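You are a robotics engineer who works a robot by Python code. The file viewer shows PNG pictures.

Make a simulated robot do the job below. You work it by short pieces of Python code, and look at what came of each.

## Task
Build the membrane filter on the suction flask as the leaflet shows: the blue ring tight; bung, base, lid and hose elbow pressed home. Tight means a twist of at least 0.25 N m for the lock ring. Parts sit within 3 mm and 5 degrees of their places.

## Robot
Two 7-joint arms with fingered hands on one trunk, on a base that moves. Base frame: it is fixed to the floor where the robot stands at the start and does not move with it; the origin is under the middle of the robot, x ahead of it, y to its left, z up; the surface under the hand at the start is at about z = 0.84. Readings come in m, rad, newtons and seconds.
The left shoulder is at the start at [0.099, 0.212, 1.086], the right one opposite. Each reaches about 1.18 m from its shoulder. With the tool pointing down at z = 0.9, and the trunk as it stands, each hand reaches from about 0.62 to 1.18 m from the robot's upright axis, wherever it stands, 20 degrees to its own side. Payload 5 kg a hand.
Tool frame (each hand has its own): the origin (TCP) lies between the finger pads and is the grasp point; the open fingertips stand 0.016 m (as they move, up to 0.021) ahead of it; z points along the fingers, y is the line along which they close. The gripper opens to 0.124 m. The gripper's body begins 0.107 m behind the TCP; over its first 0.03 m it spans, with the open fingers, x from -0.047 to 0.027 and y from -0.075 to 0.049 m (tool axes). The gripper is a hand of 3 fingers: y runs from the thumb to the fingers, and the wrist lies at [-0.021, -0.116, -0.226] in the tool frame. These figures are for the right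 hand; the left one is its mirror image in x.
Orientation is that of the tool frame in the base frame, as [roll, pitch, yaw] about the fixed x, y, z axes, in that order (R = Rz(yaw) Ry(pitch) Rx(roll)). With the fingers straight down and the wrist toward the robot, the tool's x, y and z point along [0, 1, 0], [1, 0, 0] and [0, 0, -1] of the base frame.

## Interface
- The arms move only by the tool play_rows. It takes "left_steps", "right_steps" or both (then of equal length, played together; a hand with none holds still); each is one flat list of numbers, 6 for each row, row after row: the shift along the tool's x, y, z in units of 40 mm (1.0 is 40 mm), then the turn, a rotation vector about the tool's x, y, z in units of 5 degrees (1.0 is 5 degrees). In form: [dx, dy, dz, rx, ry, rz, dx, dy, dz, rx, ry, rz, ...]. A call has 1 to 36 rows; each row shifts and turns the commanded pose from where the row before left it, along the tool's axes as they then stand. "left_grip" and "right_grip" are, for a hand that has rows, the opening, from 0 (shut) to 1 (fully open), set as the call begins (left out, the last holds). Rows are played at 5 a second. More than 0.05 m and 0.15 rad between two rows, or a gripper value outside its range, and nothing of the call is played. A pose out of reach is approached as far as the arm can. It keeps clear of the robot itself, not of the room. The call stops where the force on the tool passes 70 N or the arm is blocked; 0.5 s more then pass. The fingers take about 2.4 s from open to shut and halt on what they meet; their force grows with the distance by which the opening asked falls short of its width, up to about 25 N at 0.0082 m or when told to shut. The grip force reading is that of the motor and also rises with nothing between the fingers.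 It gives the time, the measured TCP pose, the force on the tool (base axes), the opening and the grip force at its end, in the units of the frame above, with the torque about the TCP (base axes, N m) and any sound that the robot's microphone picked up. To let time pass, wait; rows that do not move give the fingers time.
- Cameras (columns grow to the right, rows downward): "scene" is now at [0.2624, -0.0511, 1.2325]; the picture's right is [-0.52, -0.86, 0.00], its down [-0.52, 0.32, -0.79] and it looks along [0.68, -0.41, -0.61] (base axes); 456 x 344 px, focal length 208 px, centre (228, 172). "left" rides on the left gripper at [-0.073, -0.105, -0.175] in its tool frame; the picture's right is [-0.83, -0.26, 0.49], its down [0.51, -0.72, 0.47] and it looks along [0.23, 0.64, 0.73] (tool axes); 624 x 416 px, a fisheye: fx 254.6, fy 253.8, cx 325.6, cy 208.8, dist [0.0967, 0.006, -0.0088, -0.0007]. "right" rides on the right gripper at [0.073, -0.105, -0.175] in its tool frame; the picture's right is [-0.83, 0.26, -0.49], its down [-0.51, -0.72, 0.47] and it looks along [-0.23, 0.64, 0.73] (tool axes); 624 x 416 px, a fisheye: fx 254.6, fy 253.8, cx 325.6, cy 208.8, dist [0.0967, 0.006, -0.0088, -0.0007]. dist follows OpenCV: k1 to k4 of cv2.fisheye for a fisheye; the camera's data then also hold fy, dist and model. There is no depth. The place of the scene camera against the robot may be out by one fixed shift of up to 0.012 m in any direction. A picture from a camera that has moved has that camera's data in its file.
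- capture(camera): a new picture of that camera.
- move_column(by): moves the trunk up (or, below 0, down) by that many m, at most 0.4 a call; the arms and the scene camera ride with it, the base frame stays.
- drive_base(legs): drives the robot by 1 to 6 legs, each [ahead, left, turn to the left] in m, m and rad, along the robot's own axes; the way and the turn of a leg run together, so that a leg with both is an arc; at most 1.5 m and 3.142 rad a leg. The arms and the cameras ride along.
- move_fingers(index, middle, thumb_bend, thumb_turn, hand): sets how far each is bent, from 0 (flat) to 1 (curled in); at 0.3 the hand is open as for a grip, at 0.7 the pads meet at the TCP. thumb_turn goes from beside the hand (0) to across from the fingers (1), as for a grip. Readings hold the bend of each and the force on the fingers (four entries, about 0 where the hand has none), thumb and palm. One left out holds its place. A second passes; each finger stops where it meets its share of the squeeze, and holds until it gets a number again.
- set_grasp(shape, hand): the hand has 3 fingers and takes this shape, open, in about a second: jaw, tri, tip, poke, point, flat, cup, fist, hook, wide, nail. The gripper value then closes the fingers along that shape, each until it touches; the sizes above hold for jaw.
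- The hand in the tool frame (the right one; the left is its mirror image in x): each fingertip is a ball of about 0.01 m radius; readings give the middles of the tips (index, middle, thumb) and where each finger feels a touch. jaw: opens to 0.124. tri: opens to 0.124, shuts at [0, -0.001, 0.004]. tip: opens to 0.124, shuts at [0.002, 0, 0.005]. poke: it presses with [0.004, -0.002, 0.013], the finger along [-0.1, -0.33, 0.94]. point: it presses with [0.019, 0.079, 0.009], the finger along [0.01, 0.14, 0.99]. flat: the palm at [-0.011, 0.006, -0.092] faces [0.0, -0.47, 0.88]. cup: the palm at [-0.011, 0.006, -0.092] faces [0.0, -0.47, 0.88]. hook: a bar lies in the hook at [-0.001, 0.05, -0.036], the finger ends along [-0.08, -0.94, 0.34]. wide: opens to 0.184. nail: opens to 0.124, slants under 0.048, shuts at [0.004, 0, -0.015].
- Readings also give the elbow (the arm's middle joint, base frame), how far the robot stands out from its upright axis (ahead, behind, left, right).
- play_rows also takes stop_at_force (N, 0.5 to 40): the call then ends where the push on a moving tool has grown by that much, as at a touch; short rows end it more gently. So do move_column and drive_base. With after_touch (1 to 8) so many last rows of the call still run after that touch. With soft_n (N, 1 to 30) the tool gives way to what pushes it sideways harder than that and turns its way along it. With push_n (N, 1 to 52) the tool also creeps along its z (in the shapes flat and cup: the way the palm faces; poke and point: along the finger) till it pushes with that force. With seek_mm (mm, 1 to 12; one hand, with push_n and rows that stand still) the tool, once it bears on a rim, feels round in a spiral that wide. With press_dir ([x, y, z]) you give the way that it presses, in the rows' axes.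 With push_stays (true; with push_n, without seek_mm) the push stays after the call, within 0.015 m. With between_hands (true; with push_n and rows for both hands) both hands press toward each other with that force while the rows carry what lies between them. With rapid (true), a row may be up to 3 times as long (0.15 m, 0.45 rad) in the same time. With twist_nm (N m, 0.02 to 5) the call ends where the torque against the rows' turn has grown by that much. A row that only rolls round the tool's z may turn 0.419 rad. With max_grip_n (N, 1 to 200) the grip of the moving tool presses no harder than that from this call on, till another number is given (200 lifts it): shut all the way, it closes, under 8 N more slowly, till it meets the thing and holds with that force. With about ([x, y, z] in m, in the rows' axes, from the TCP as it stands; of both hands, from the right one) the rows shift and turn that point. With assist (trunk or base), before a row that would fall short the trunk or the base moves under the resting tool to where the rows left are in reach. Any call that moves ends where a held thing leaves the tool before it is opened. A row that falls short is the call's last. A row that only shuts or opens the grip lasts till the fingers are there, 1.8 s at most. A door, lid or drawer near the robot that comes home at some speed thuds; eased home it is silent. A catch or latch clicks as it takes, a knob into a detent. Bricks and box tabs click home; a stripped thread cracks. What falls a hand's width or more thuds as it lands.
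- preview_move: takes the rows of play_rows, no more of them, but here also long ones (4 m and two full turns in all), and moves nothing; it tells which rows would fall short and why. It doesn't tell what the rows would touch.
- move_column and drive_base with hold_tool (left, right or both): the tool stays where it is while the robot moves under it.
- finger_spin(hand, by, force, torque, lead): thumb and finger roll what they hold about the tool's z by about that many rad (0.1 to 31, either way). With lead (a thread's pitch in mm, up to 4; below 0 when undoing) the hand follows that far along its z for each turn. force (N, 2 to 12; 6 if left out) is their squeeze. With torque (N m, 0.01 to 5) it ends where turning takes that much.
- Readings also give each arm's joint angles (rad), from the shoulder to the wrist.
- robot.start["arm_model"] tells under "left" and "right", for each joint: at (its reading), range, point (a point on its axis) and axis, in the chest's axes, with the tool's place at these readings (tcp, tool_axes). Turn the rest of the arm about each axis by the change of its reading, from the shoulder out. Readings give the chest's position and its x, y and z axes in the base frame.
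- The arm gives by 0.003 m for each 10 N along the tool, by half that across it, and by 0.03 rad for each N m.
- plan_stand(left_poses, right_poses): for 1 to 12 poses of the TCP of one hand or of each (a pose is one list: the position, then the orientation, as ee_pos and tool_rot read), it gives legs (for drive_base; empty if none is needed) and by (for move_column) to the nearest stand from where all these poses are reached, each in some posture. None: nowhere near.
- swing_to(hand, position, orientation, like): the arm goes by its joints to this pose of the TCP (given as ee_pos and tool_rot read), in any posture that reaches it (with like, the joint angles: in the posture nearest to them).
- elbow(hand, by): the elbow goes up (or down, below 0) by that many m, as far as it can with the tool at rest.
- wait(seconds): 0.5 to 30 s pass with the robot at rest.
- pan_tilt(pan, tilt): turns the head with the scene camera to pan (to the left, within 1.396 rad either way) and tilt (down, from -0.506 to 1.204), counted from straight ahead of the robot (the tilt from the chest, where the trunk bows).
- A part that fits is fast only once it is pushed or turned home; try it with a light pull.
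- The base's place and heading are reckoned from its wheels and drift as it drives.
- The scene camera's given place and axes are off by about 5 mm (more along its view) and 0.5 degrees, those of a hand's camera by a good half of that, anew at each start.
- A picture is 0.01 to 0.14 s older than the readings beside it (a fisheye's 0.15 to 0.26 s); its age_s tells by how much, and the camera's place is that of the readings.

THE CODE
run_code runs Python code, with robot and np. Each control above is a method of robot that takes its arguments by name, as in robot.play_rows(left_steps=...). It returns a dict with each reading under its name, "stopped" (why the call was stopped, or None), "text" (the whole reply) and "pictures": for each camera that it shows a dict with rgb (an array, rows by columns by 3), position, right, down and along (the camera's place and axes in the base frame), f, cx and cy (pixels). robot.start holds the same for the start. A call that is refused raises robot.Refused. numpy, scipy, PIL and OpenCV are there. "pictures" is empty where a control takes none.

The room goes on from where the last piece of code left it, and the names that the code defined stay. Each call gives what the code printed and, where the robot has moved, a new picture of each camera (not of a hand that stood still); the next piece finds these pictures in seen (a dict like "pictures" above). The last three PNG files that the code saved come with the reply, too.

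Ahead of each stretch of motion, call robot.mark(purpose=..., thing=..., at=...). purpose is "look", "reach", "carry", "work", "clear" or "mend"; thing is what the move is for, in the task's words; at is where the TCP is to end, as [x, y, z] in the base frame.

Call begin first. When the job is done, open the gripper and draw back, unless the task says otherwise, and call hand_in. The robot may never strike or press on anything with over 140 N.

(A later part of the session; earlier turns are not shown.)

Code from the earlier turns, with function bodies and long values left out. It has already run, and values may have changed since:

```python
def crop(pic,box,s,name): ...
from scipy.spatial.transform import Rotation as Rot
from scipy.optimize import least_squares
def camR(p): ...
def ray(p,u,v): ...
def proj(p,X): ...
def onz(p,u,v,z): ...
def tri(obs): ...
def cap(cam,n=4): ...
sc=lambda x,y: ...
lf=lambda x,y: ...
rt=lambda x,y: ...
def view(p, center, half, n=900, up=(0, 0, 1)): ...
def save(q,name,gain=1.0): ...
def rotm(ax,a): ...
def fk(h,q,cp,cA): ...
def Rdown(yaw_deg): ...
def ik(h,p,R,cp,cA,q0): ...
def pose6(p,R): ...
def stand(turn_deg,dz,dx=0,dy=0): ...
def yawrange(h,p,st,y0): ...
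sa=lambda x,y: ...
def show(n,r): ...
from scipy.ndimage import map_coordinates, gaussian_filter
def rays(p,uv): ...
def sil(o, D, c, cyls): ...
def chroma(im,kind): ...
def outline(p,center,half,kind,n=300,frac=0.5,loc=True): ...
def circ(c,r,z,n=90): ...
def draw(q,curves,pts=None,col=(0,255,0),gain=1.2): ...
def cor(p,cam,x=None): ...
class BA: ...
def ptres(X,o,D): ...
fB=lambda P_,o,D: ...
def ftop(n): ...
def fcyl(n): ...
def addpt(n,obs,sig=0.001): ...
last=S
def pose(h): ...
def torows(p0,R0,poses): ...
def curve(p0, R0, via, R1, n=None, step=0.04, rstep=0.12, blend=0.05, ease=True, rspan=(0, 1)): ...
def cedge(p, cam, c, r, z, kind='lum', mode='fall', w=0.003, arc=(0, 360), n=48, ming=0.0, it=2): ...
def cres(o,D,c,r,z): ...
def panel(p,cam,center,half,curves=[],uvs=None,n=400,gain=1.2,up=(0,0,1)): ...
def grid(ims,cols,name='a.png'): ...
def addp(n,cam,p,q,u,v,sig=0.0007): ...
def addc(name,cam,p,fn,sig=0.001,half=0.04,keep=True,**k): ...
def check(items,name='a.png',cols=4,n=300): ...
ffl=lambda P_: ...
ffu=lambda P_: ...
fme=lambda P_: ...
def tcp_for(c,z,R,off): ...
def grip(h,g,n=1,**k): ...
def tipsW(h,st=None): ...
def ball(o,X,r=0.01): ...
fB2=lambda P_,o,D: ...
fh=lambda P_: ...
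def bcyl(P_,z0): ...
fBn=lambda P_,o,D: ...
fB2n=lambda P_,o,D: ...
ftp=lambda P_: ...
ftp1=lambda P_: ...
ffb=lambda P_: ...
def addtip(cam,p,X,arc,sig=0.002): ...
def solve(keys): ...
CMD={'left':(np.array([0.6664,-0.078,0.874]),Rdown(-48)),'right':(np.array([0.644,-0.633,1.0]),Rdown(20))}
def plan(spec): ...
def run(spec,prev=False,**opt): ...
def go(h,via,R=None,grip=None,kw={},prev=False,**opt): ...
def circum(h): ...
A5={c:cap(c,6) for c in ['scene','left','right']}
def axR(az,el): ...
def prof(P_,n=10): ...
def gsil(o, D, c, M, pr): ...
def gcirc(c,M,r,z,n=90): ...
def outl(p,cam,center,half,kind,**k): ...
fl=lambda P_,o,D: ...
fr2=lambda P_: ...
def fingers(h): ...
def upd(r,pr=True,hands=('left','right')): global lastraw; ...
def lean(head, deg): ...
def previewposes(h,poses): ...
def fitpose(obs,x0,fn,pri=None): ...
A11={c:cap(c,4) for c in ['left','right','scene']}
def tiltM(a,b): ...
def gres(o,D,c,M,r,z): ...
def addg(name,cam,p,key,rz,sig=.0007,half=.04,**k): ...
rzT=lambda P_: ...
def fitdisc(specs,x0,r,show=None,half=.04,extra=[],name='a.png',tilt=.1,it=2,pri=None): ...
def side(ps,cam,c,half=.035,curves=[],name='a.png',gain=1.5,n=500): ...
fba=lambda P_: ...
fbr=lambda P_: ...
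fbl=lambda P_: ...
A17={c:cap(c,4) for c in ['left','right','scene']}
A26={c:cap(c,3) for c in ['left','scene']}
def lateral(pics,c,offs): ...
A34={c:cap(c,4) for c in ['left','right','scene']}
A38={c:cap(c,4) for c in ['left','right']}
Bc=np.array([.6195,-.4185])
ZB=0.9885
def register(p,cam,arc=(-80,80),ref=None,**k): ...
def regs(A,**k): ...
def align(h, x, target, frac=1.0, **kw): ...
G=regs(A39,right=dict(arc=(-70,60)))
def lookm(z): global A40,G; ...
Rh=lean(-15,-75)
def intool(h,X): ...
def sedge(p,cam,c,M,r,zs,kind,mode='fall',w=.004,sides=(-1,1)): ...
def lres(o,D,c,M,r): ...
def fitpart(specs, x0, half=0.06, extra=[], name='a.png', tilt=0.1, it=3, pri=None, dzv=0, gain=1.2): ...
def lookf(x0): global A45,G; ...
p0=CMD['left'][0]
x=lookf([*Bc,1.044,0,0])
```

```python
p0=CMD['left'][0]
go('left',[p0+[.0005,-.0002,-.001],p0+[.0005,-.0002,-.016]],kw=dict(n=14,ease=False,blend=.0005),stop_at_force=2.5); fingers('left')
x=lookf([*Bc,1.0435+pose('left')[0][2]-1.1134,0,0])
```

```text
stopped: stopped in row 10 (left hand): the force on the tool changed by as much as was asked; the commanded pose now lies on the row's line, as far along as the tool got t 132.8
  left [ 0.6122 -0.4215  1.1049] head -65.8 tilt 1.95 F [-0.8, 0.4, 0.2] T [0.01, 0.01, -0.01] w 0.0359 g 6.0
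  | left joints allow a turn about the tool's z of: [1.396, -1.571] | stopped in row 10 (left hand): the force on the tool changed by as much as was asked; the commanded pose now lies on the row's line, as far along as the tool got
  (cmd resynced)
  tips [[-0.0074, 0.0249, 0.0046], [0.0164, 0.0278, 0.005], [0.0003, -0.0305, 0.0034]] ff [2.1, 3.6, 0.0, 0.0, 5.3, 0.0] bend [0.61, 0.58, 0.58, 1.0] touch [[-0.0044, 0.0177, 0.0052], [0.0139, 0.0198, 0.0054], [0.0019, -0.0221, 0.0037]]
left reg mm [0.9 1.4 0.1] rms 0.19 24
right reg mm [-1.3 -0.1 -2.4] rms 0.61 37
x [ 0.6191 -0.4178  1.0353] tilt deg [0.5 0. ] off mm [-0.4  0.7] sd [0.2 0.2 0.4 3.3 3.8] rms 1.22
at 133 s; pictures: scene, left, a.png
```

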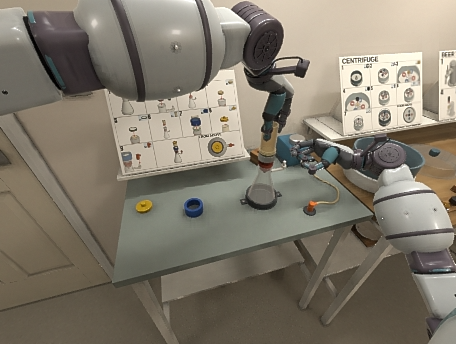

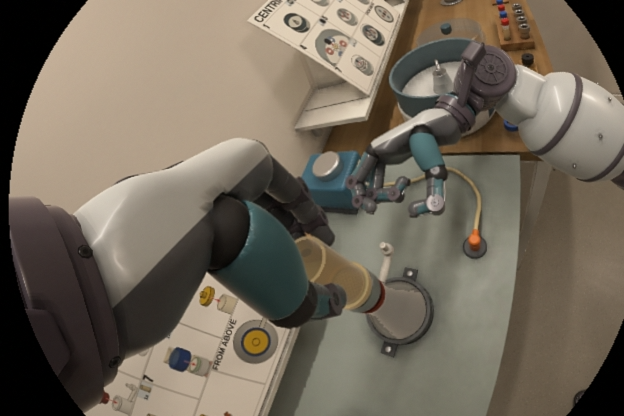

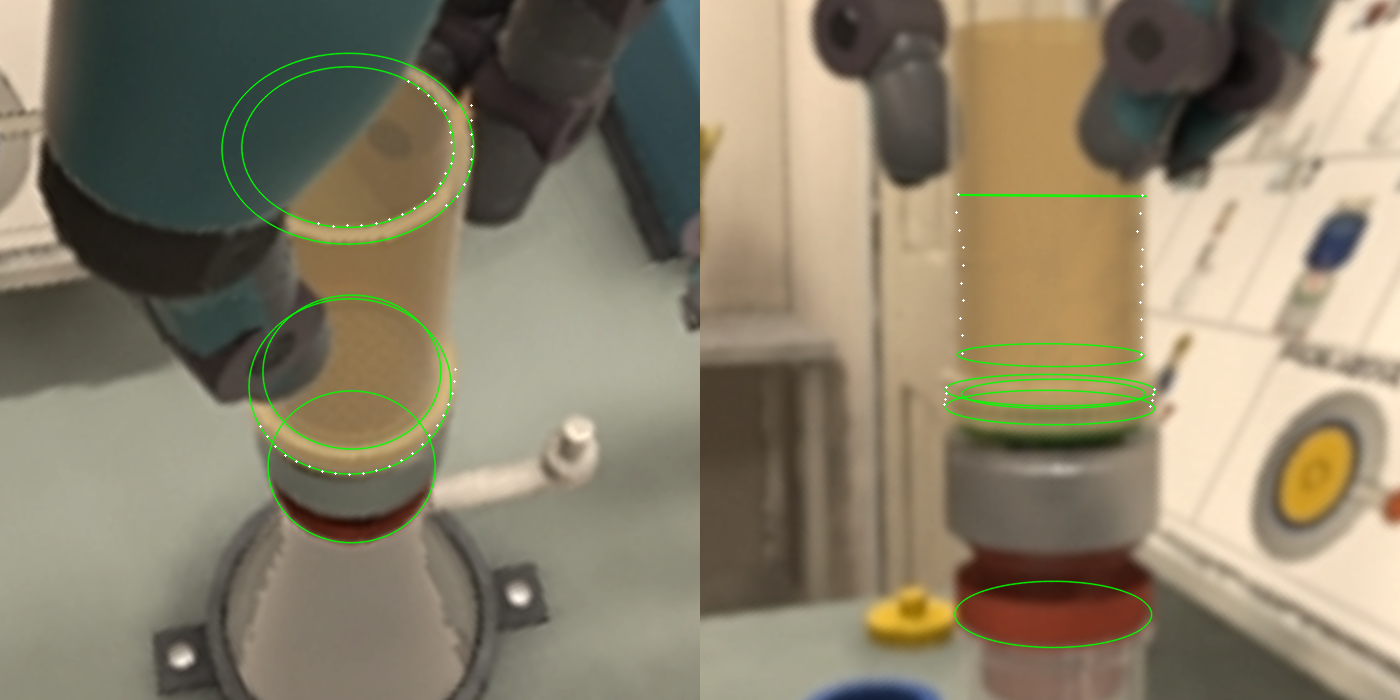

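```python
robot.mark(purpose='clear',thing='funnel',at=[0.612,-0.42,1.15])
grip('left',0.066/0.124,1)
x=lookf([*Bc,1.035,0,0])
grid([panel(G['right'],'right',np.r_[Bc,1.035],.035,[],n=700,gain=1.2),panel(G['right'],'right',np.r_[Bc,1.06],.08,[],n=700,gain=1.2)],2,'b.png')
xr=fitdisc([(A34['left'],'left',dict(kind='blue',w=.005,arc=[(90,270)])),(A26['left'],'left',dict(kind='blue',w=.005,arc=[(90,270)])),(A17['left'],'left',dict(kind='blue',w=.005,arc=[(90,270)])),(A38['right'],'right',dict(kind='blue',w=.006,arc=[(90,270)],sig=.001))],[.692,-.193,.872,0,0],.03,tilt=.001,name='c.png',half=.045)
```

```text
stopped: None t 134.4
  left [ 0.6129 -0.422   1.1043] head -65.8 tilt 1.89 F [-0.8, 0.7, -0.4] T [0.04, -0.03, 0.01] w 0.0646 g 0.1
  | left joints allow a turn about the tool's z of: [1.396, -1.571]
  tips [[-0.0095, 0.0419, 0.005], [0.0161, 0.0428, 0.0047], [-0.0007, -0.0435, 0.0038]] ff [0.0, 0.0, 0.0, 0.1, 0.0, 0.1] bend [0.49, 0.48, 0.49, 1.0] touch None
left reg mm [ 0.4  2.8 -0.4] rms 0.18 24
right reg mm [-1.3 -0.  -2.2] rms 0.58 37
x [ 0.6193 -0.4187  1.0351] tilt deg [ 0.7 -0.2] off mm [-0.2 -0.2] sd [0.2 0.2 0.5 3.5 4.3] rms 1.69
fit [ 0.6896 -0.1947  0.8691 -0.0001 -0.0002] +- [0.0002 0.0002 0.0003 0.001  0.001 ] rms 1.82
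fit [ 0.6896 -0.195   0.8688 -0.0002 -0.0002] +- [0.0002 0.0002 0.0003 0.001  0.001 ] rms 1.93
tilt deg [-0.0102 -0.0111] off mm [ 70.0912 223.5041]
at 134 s; pictures: scene, left, a.png, b.png, c.png
```

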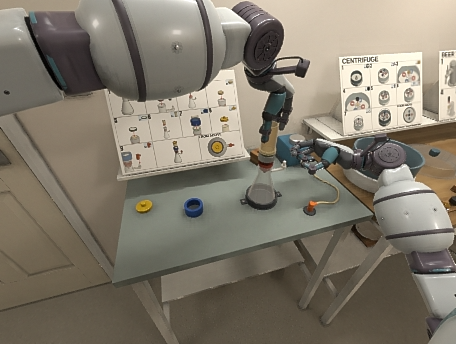

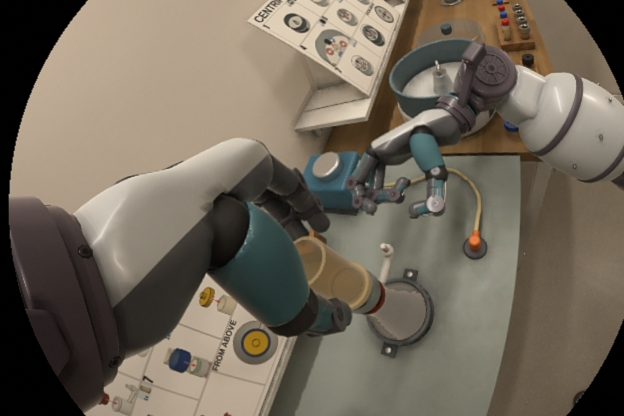

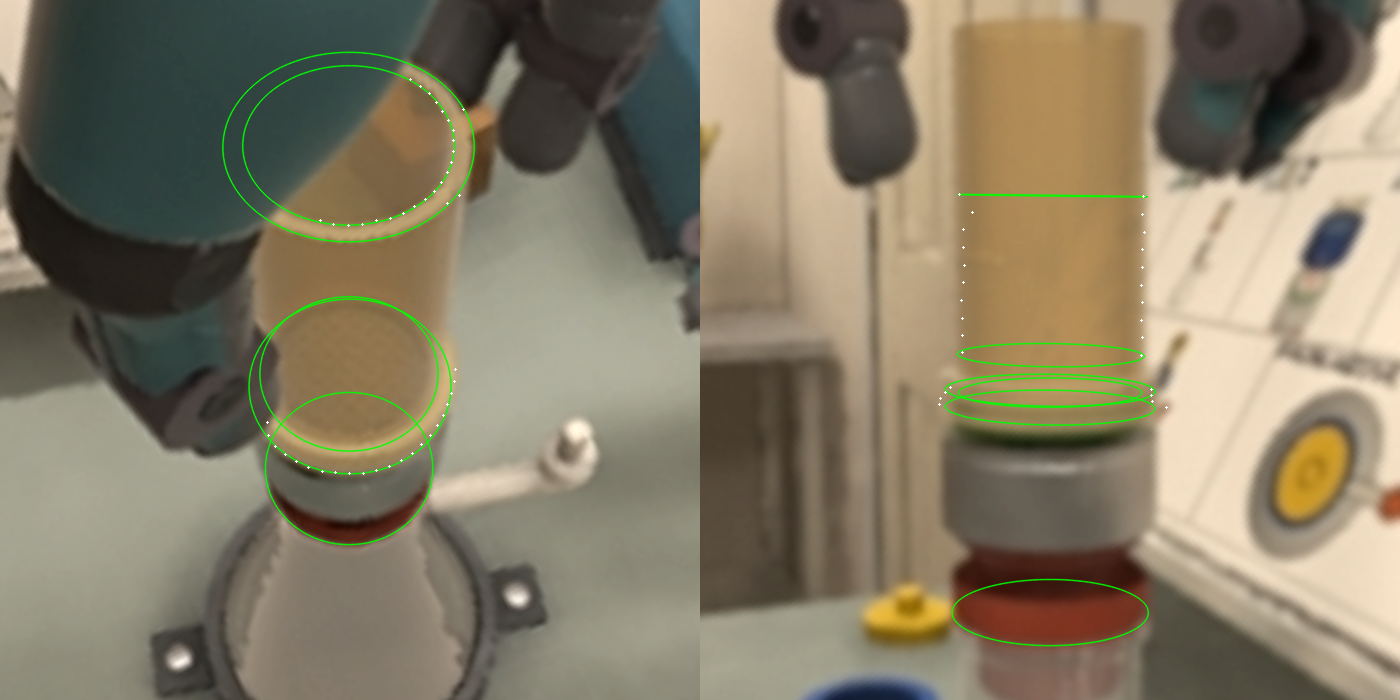

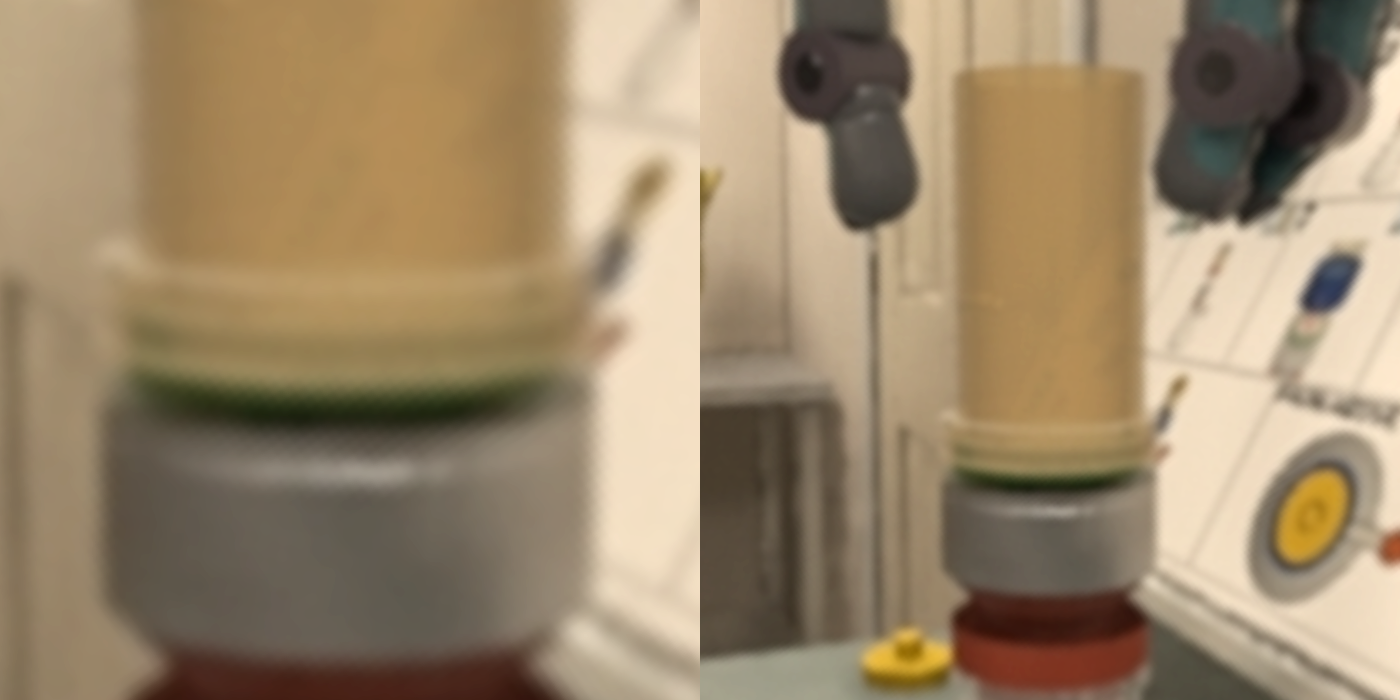

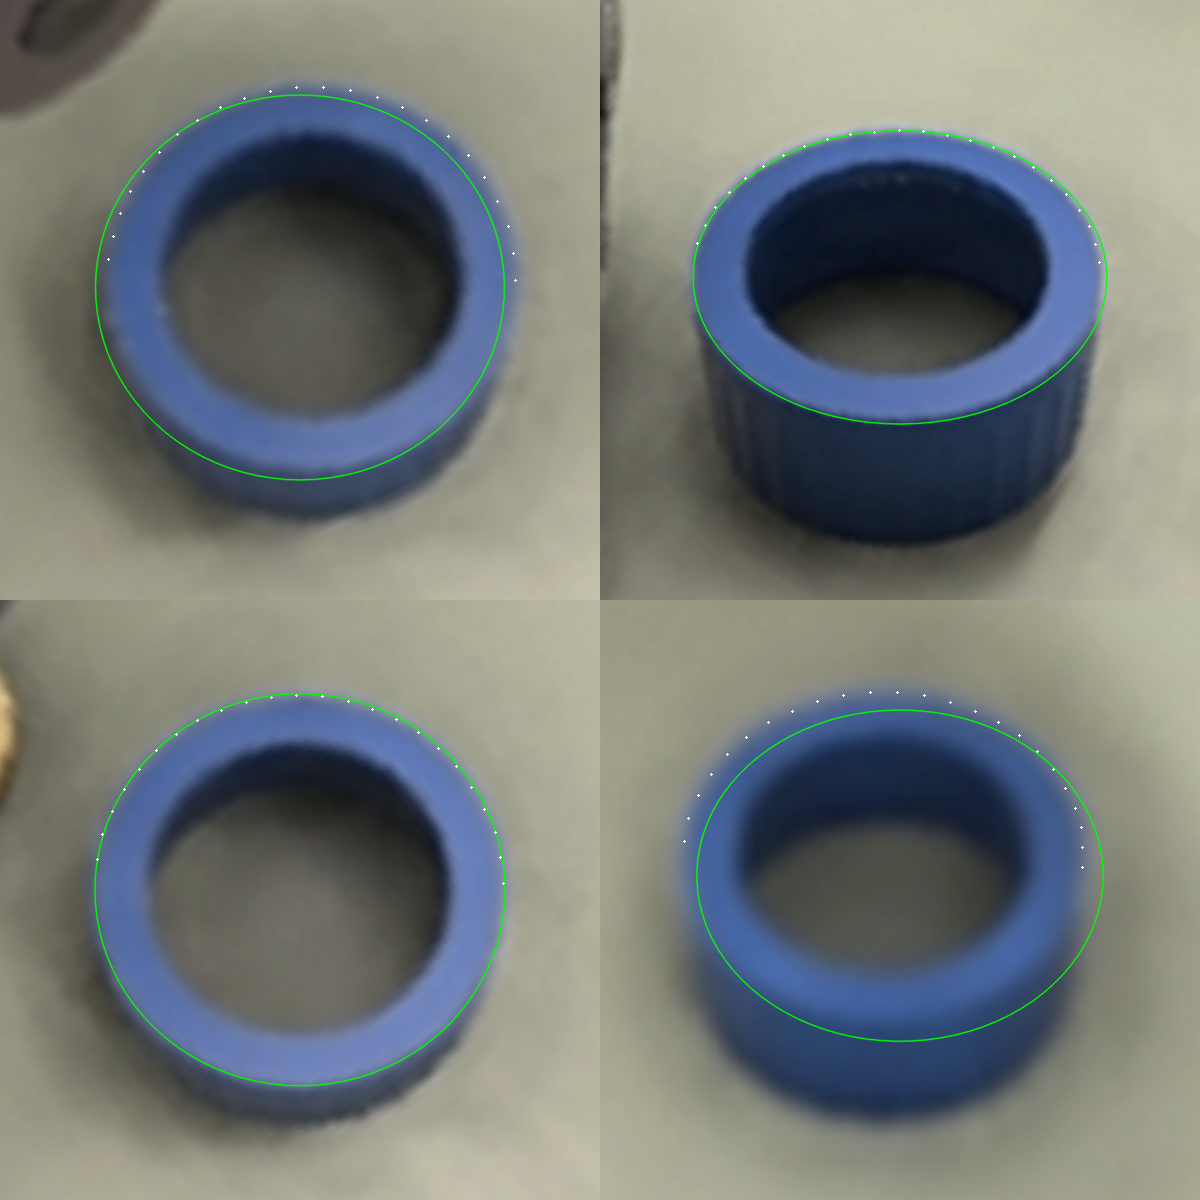

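```python
p,R=pose('left'); Rc=R
def toolcirc(p,R,c,r): return gcirc(p+R@np.array(c),R,r,0)
cv=[toolcirc(p,R,(.004,-.001,z),.0218) for z in (-.06,-.07,-.08)]+[ball(G['right']['position'],x,.009) for x in tipsW('left')]
grid([panel(G['right'],'right',p+[0,0,.05],.085,k,n=700,gain=1.2) for k in ([],cv)],2)
st=dict(right_ee_pos=[0.6468,-0.6309,1.0009],right_tool_rot=[-3.138,0.001,1.921]); p=np.array(st['right_ee_pos']); R=Rot.from_euler('xyz',st['right_tool_rot']).as_matrix()
cv=[toolcirc(p,R,(-.004,-.001,z),.0218) for z in (-.06,-.07,-.08)]
grid([panel(A11['left'],'left',p+[0,0,.05],.085,cv,n=700,gain=1.3),panel(A5['scene'],'scene',p+[0,0,.05],.085,cv,n=700,gain=1.1)],2,'b.png')
```

```text
at 134 s; pictures: a.png, b.png
```

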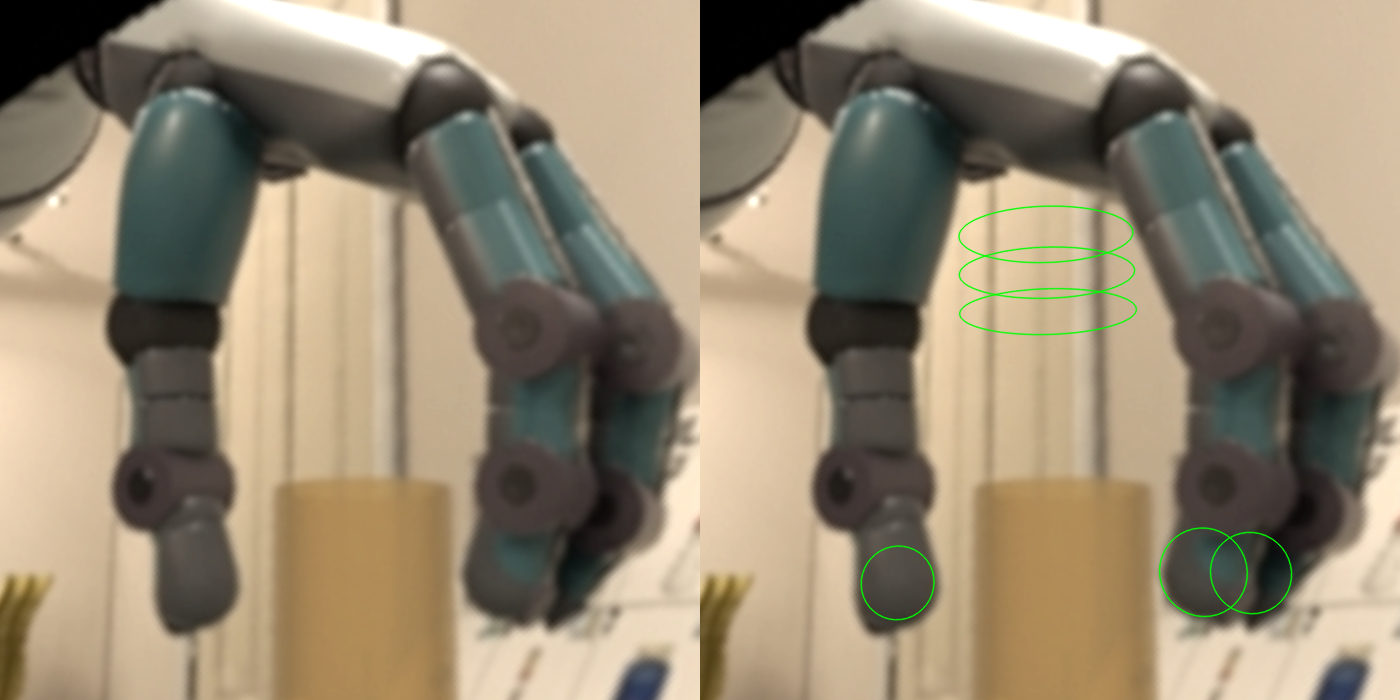

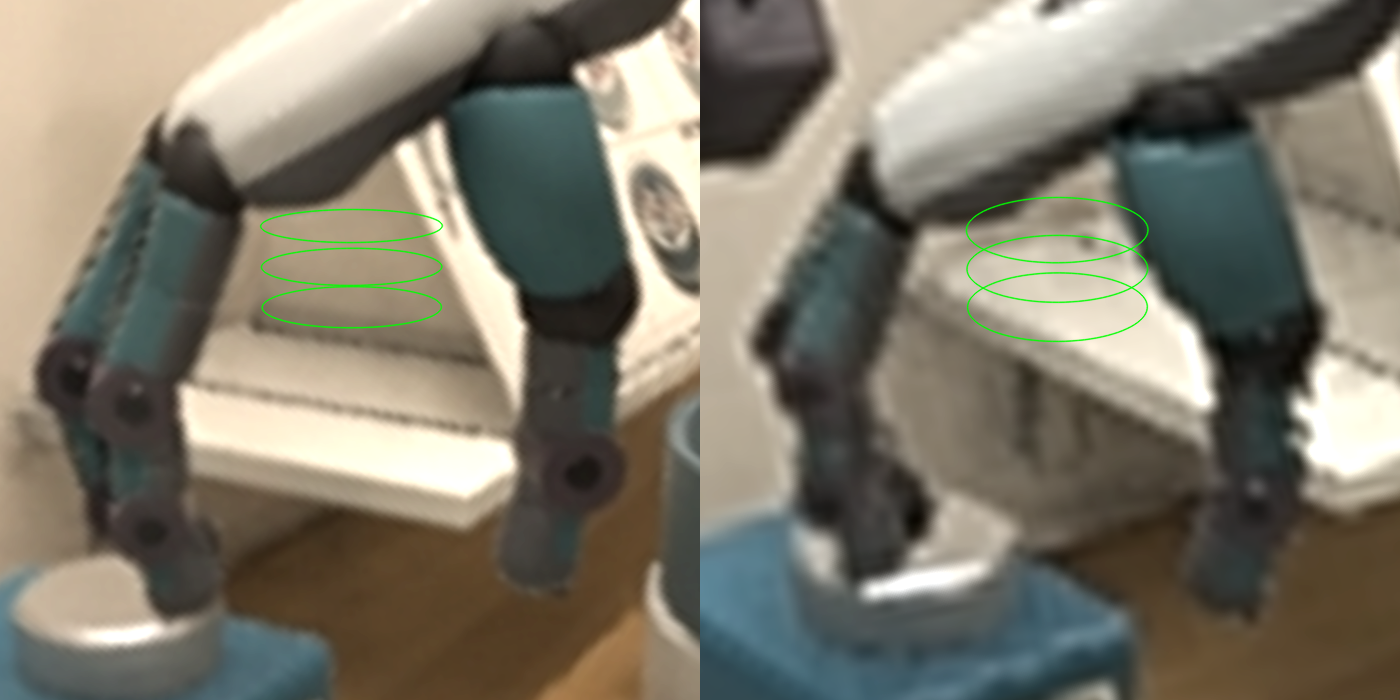

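```python
Rl=Rdown(-66); tr=tcp_for((.690,-.1945),0.897,Rl,(0.004,-0.001)); p0=CMD['left'][0]
# collar as the right camera sees it from here
pr_=cor(A45['right'],'right'); v=view(pr_,(.603,-.481,.965),.03,600); save(draw(v,[circ((.603,-.481),.009,.968),circ((.603,-.481),.009,.960),circ((.603,-.481),.004,.9845)],gain=1.1),'b.png')
col=np.array([.603,-.481,.9635]); th=col+Rh@np.array([-.003,0,.014])
robot.mark(purpose='reach',thing='lock ring (left hand); flask side arm (right hand)',at=tr.tolist())
spec={'left':dict(via=[p0+[0,0,.062],(0.665,-0.26,1.15),tr+[0,0,.08],tr],R=Rl,grip=0.080/0.124,kw=dict(step=.035,blend=.028)),
 'right':dict(via=[th-Rh[:,2]*.03,th],R=Rh,kw=dict(step=.02,blend=.02))}
run(spec,prev=True); run(spec); print(last['right_elbow']); fingers('right')
A46={c:cap(c,4) for c in ['left','right','scene']}
xr=fitdisc([(A46['left'],'left',dict(kind='blue',w=.004,arc=[(80,200)])),(A46['left'],'left',dict(kind='lum',w=.004,mode='rise',r=.0223,arc=[(-20,230)]))],[.690,-.1945,.870,0,0],.03,tilt=.001,pri=lambda x:[(x[2]-.870)/.0005],half=.05,extra=[ball(A46['left']['position'],x,.009) for x in tipsW('left')])
print(intool('left',xr))
grid([panel(A46[c],c,col,.05,[circ(col,.009,.968)]+[ball(A46[c]['position'],x,.009) for x in tipsW('right')[[0,2]]],n=600,gain=1.1) for c in ['right','scene']],2,'c.png')
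```

```text
16 rows: every row is in reach
left fingertips at the last pose, as now bent (base frame): [[0.697, -0.24, 0.892], [0.72, -0.231, 0.892], [0.67, -0.158, 0.893]]
right fingertips at the last pose, as now bent (base frame): [[0.637, -0.49, 0.965], [0.59, -0.523, 0.96], [0.572, -0.473, 0.963]]
stopped: None t 138.1
  left [ 0.688  -0.1981  0.8969] head -66.3 tilt 0.12 F [-1.4, -0.7, 0.0] T [-0.02, 0.0, 0.02] w 0.078 g 0.0
  right [ 0.6092 -0.4688  0.9563] head -15.2 tilt 74.83 F [0.0, -0.2, -0.1] T [-0.03, -0.03, 0.02] w 0.0461 g 0.1
  | left joints allow a turn about the tool's z of: [2.967, -2.793] | right joints allow a turn about the tool's z of: [2.967, -2.967]
  err mm [ 1.2 -1.1 -0.1]
  err mm [ 2.9 -0.1 -0.7]
[0.0686, -0.488, 0.8121]
  tips [[0.0032, 0.033, -0.0153], [-0.0129, -0.003, -0.0575], [0.0021, -0.034, -0.0155]] ff [0.1, 0.0, 0.0, 0.1, 0.0, 0.0] bend [0.65, 0.93, 0.45, 1.0] touch None
fit [ 0.691  -0.1961  0.8698  0.0001 -0.0001] +- [0.0003 0.0002 0.0005 0.001  0.001 ] rms 0.26
fit [ 0.691  -0.196   0.8699  0.0001 -0.0001] +- [0.0003 0.0002 0.0005 0.001  0.001 ] rms 1.0
tilt deg [ 0.0047 -0.0045] off mm [ 71.4922 222.468 ]
[ 0.0035 -0.0007  0.027 ]
at 138 s; pictures: scene, right, left, b.png, a.png, c.png
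```

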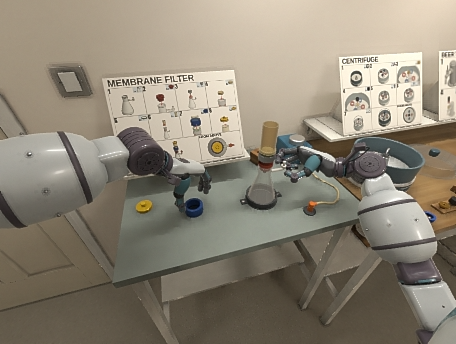

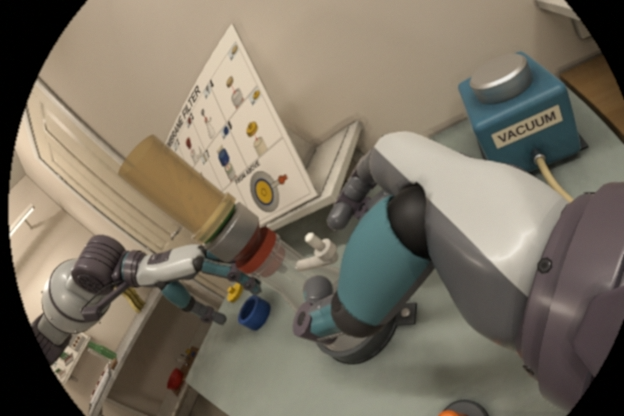

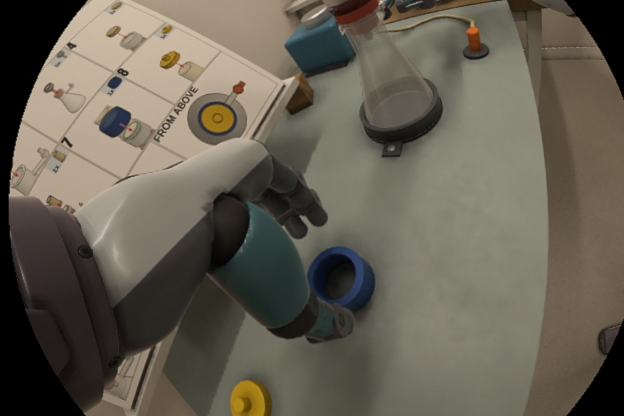

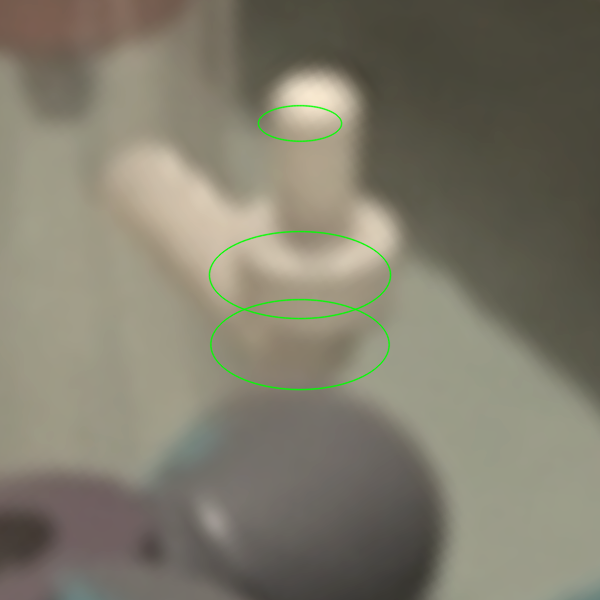

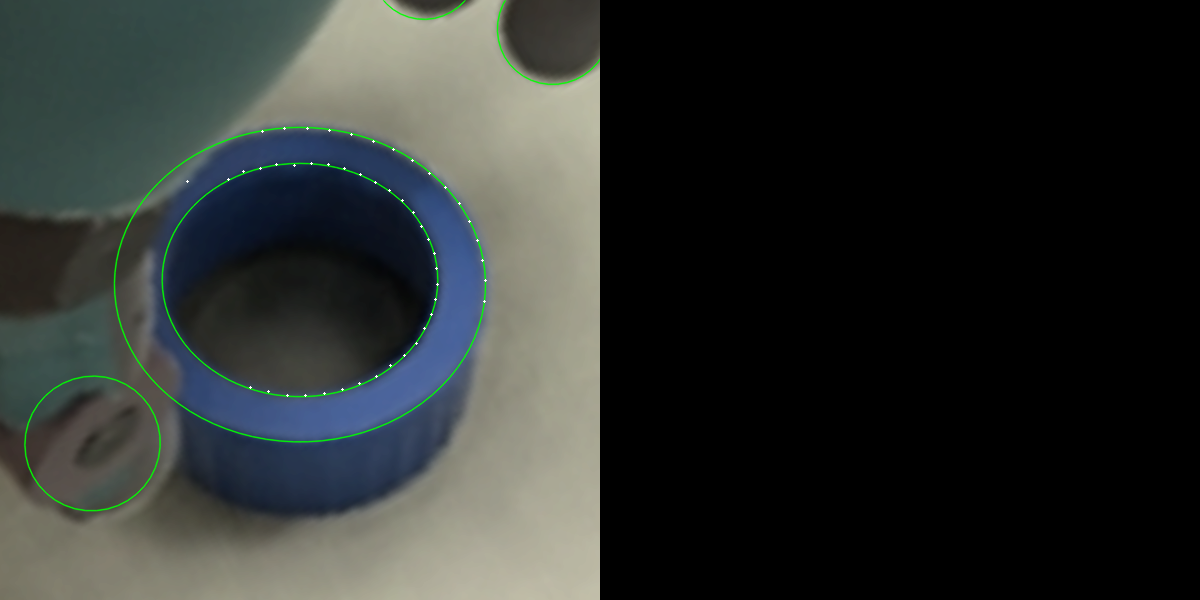

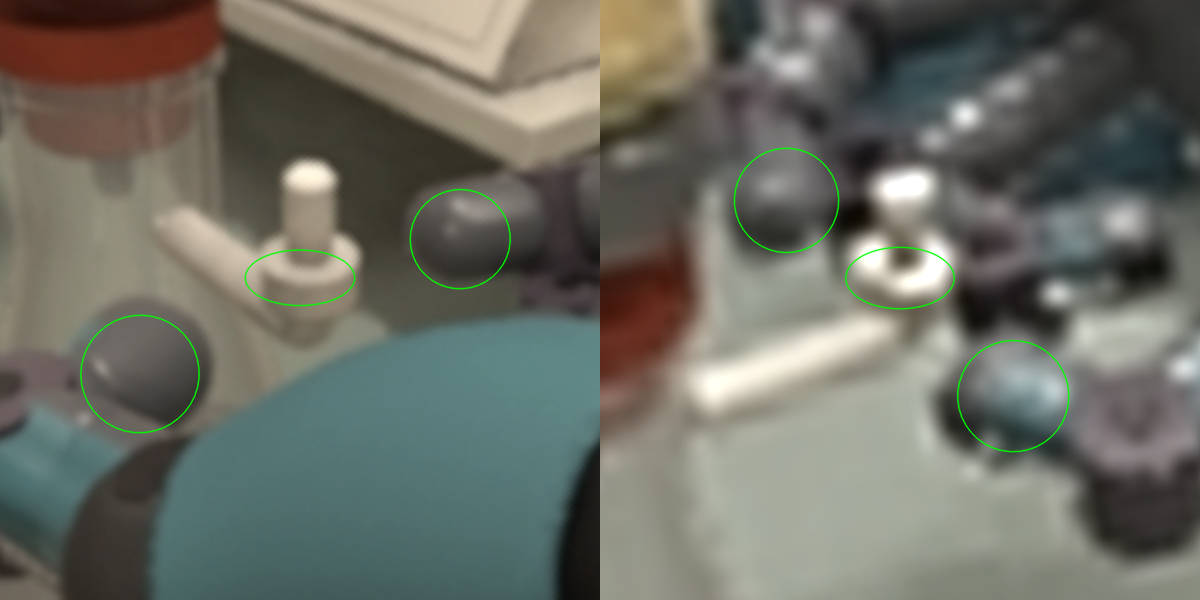

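```python
p0=CMD['left'][0]
go('left',[np.r_[p0[:2],0.8672]],kw=dict(step=.012))
grip('left',0.046/0.124,3,max_grip_n=15); print(circum('left'))
A47=cap('left',4)
def ringL(p,z=0): return [(p,'left','c',.03,z,dict(kind='blue',w=.003,arc=[(85,110)])),(p,'left','c',.0223,z,dict(kind='lum',w=.003,mode='rise',arc=[(-15,165)])),(p,'left','c',.03,z,dict(kind='lum',w=.003,arc=[(0,60)]))]
xr=fitpart(ringL(A47),[.691,-.196,.870,0,0],pri=lambda x:[(x[2]-.870)/.001],half=.05); print(intool('left',xr))
```

```text
stopped: None t 139.6
  left [ 0.6882 -0.1984  0.8663] head -66.3 tilt 0.12 F [-0.3, 0.6, 0.8] T [0.04, 0.05, -0.02] w 0.078 g 0.2
  | left joints allow a turn about the tool's z of: [2.967, -2.793]
  err mm [ 1.4 -1.4 -0.9]
stopped: None t 141.2
  left [ 0.6881 -0.1987  0.8659] head -66.3 tilt 0.12 F [0.4, 0.6, 0.4] T [-0.01, -0.01, 0.01] w 0.0517 g 15.6
  | left joints allow a turn about the tool's z of: [2.967, -2.793]
  tips [[-0.0087, 0.0344, 0.0054], [0.0155, 0.0353, 0.0053], [0.0, -0.0361, 0.0035]] ff [8.2, 5.2, 0.0, 0.0, 13.7, 0.0] bend [0.54, 0.53, 0.53, 1.0] touch [[-0.0074, 0.0283, 0.0048], [0.0119, 0.0283, 0.0051], [-0.0002, -0.0286, 0.0032]]
(array([0.0047, 0.0003]), np.float64(0.03666581031792369))
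x [ 0.6921 -0.1985  0.87  ] tilt deg [-0.3 -1. ] off mm [ 72.6 220. ] sd [ 0.6  0.5  1.  22.1 20.8] rms 0.47
[ 0.0037  0.0015 -0.0041]
at 141 s; pictures: scene, left, a.png
```

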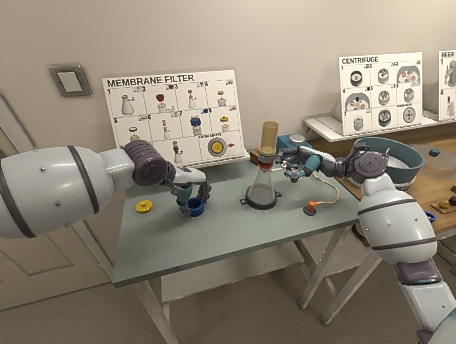

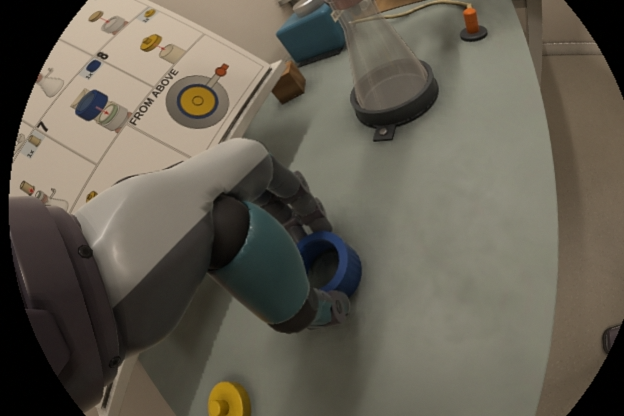

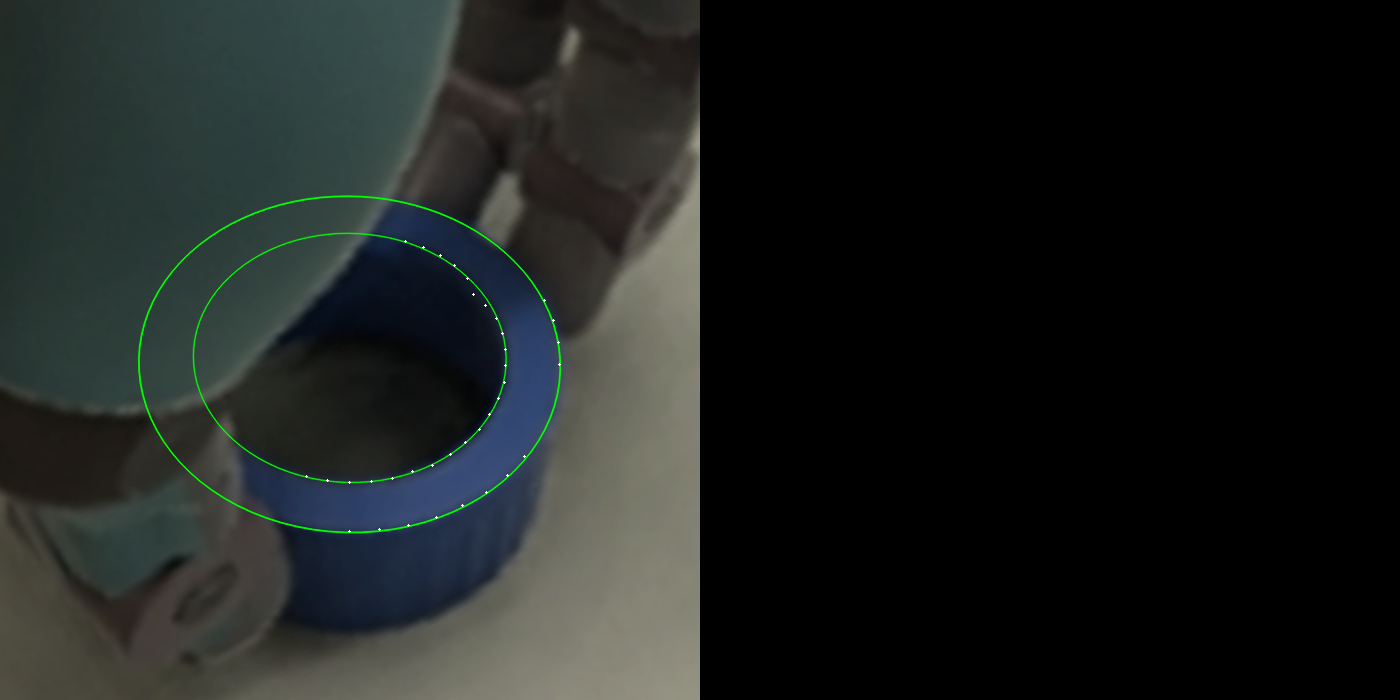

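```python
t=tcp_for(Bc+[-.001,-.001],1.156,Rl,(0.004,0.001)); p0=CMD['left'][0]
robot.mark(purpose='carry',thing='lock ring',at=t.tolist())
spec={'left':dict(via=[p0+[0,0,.12],(0.665,-0.27,1.175),t+[0.003,.02,.016],t],R=Rl,kw=dict(step=.035,blend=.07)),
 'right':dict(via=[CMD['right'][0]+[-.001,0,.003]],R=Rh)}
run(spec,prev=True); run(spec); fingers('left')
A48={c:cap(c,4) for c in ['left','right']}
G=regs(A48,left=dict(arc=(-60,60)),right=dict(arc=(-90,91)))
grid([panel(G[c],c,np.r_[Bc,1.125],.06,[circ(Bc,.0218,1.1195)],n=700,gain=1.3) for c in ['left','right']],2)
```

```text
16 rows: every row is in reach
left fingertips at the last pose, as now bent (base frame): [[0.621, -0.457, 1.151], [0.643, -0.448, 1.151], [0.6, -0.387, 1.153]]
right fingertips at the last pose, as now bent (base frame): [[0.636, -0.49, 0.968], [0.589, -0.524, 0.963], [0.571, -0.474, 0.966]]
stopped: None t 144.9
  left [ 0.6137 -0.4209  1.1555] head -66.3 tilt 0.15 F [-0.5, 0.5, -0.8] T [0.02, 0.02, 0.01] w 0.0519 g 14.6
  right [ 0.6075 -0.4679  0.9605] head -15.1 tilt 74.72 F [0.4, 0.8, 0.2] T [-0.01, 0.01, 0.02] w 0.0461 g 0.0
  | left joints allow a turn about the tool's z of: [1.396, -1.571] | right joints allow a turn about the tool's z of: [2.967, -2.967]
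  err mm [-0.7 -0.7 -0.5]
  err mm [2.2 0.8 0.5]
  tips [[-0.0087, 0.0344, 0.0054], [0.0155, 0.0353, 0.0053], [0.0, -0.0361, 0.0035]] ff [8.2, 5.2, 0.1, 0.1, 13.6, 0.1] bend [0.54, 0.53, 0.53, 1.0] touch [[-0.0061, 0.0273, 0.0054], [0.0117, 0.0287, 0.005], [0.0005, -0.0291, 0.003]]
left reg mm [2.4 1.5 0.6] rms 0.38 24
right reg mm [ 0.3 -0.9 -1.3] rms 0.24 37
at 145 s; pictures: scene, right, left, a.png
```

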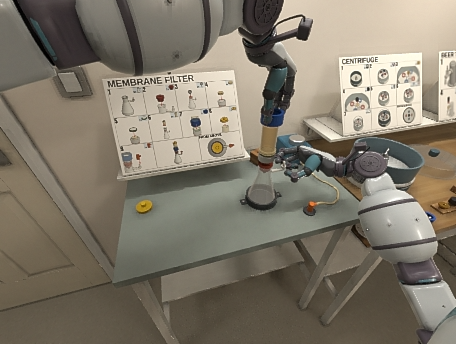

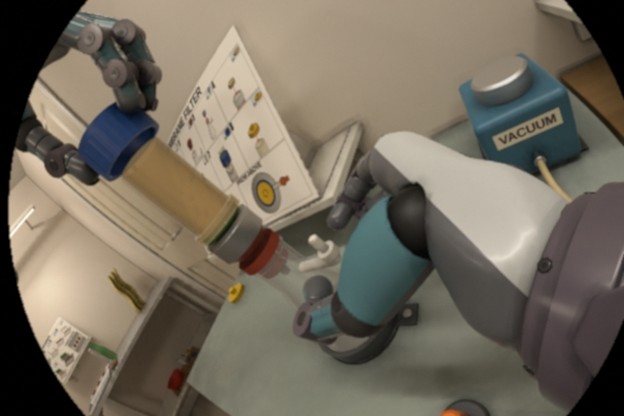

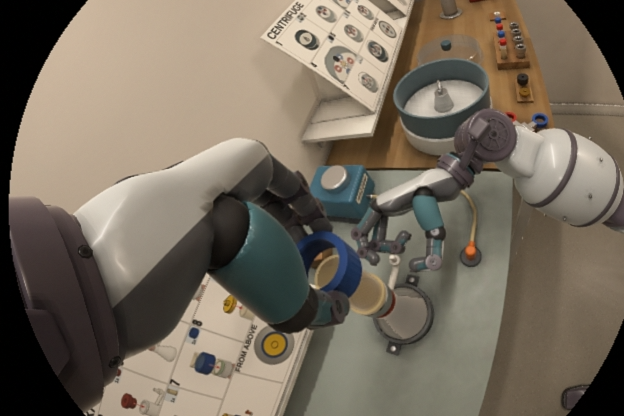

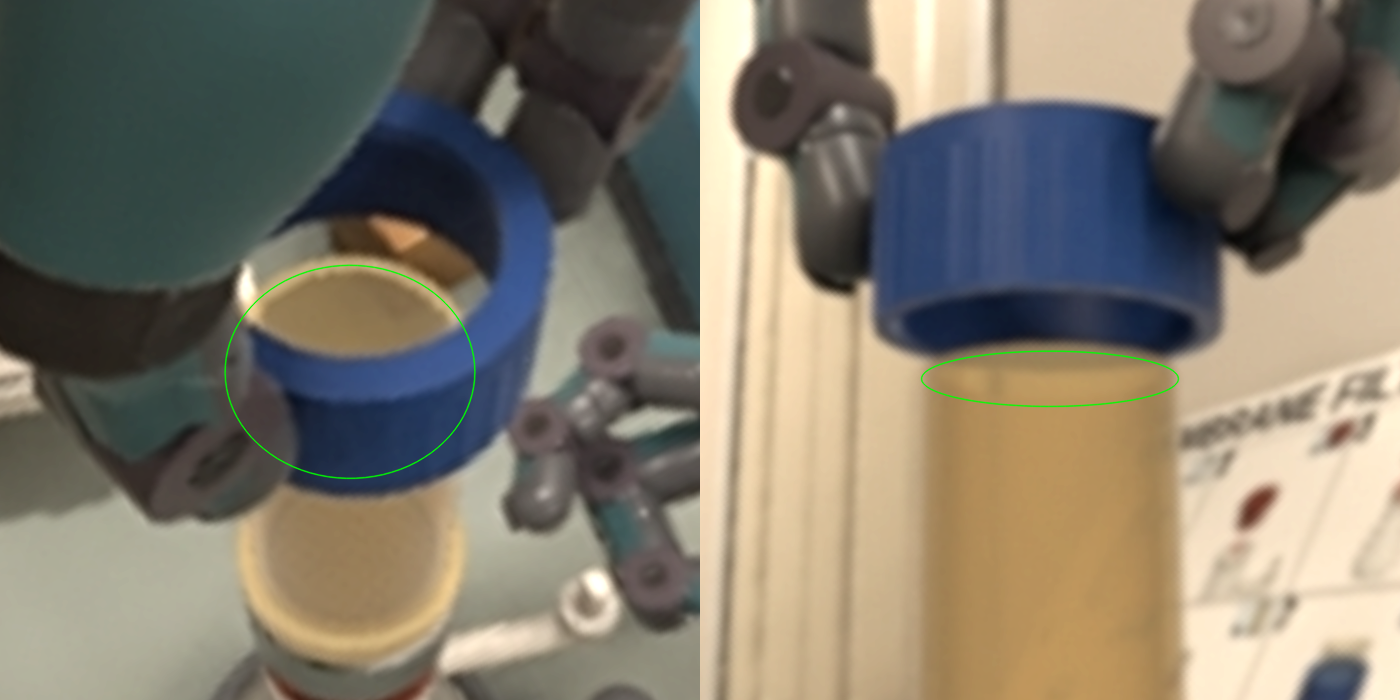

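```python
def fitring(G,x0,name='a.png',low=True,extra=[]):
    sp=ringL(G['left'])+[(G['left'],'left','c',.03,-.0298,dict(kind='blue',w=.004,arc=[(-15,70)])),
      (G['right'],'right','s',.03,np.linspace(-.029,-.023,4),dict(kind='blue'))]
    if low: sp+=[(G['right'],'right','c',.03,0,dict(kind='blue',w=.004,arc=[(-60,30)]))]
    return fitpart(sp,x0,half=.055,name=name,dzv=-.02,extra=extra,gain=1.3)
xr=fitring(G,[.618,-.421,1.16,0,0])
def fitfun(G,top=True,zs=(-.07,-.01),name='b.png'):
    sp=[(G['right'],'right','s',.0215,np.linspace(*zs,12),dict(kind='tan')),(G['left'],'left','c',.0242,-.0845,dict(kind='tan',w=.004,arc=[(-70,80)]))]
    if top: sp+=[(G['left'],'left','c',.0218,0,dict(kind='tan',w=.004,arc=[(130,230)]))]
    return fitpart(sp,[*Bc,1.1205,0,0],half=.08,name=name,dzv=-.03,pri=lambda x:[(x[2]-1.1205)/.0005],tilt=.03)
xf=fitfun(G)
```

```text
x [ 0.6201 -0.4201  1.1577] tilt deg [ 1.5 -3.5] off mm [ 0.6 -1.6] sd [ 0.2  0.2  0.3 10.7 11.1] rms 0.99
x [ 0.6206 -0.4185  1.121 ] tilt deg [0.7 0.2] off mm [1.1 0. ] sd [0.4 0.4 0.4 4.6 5.4] rms 1.19
at 145 s; pictures: a.png, b.png
```

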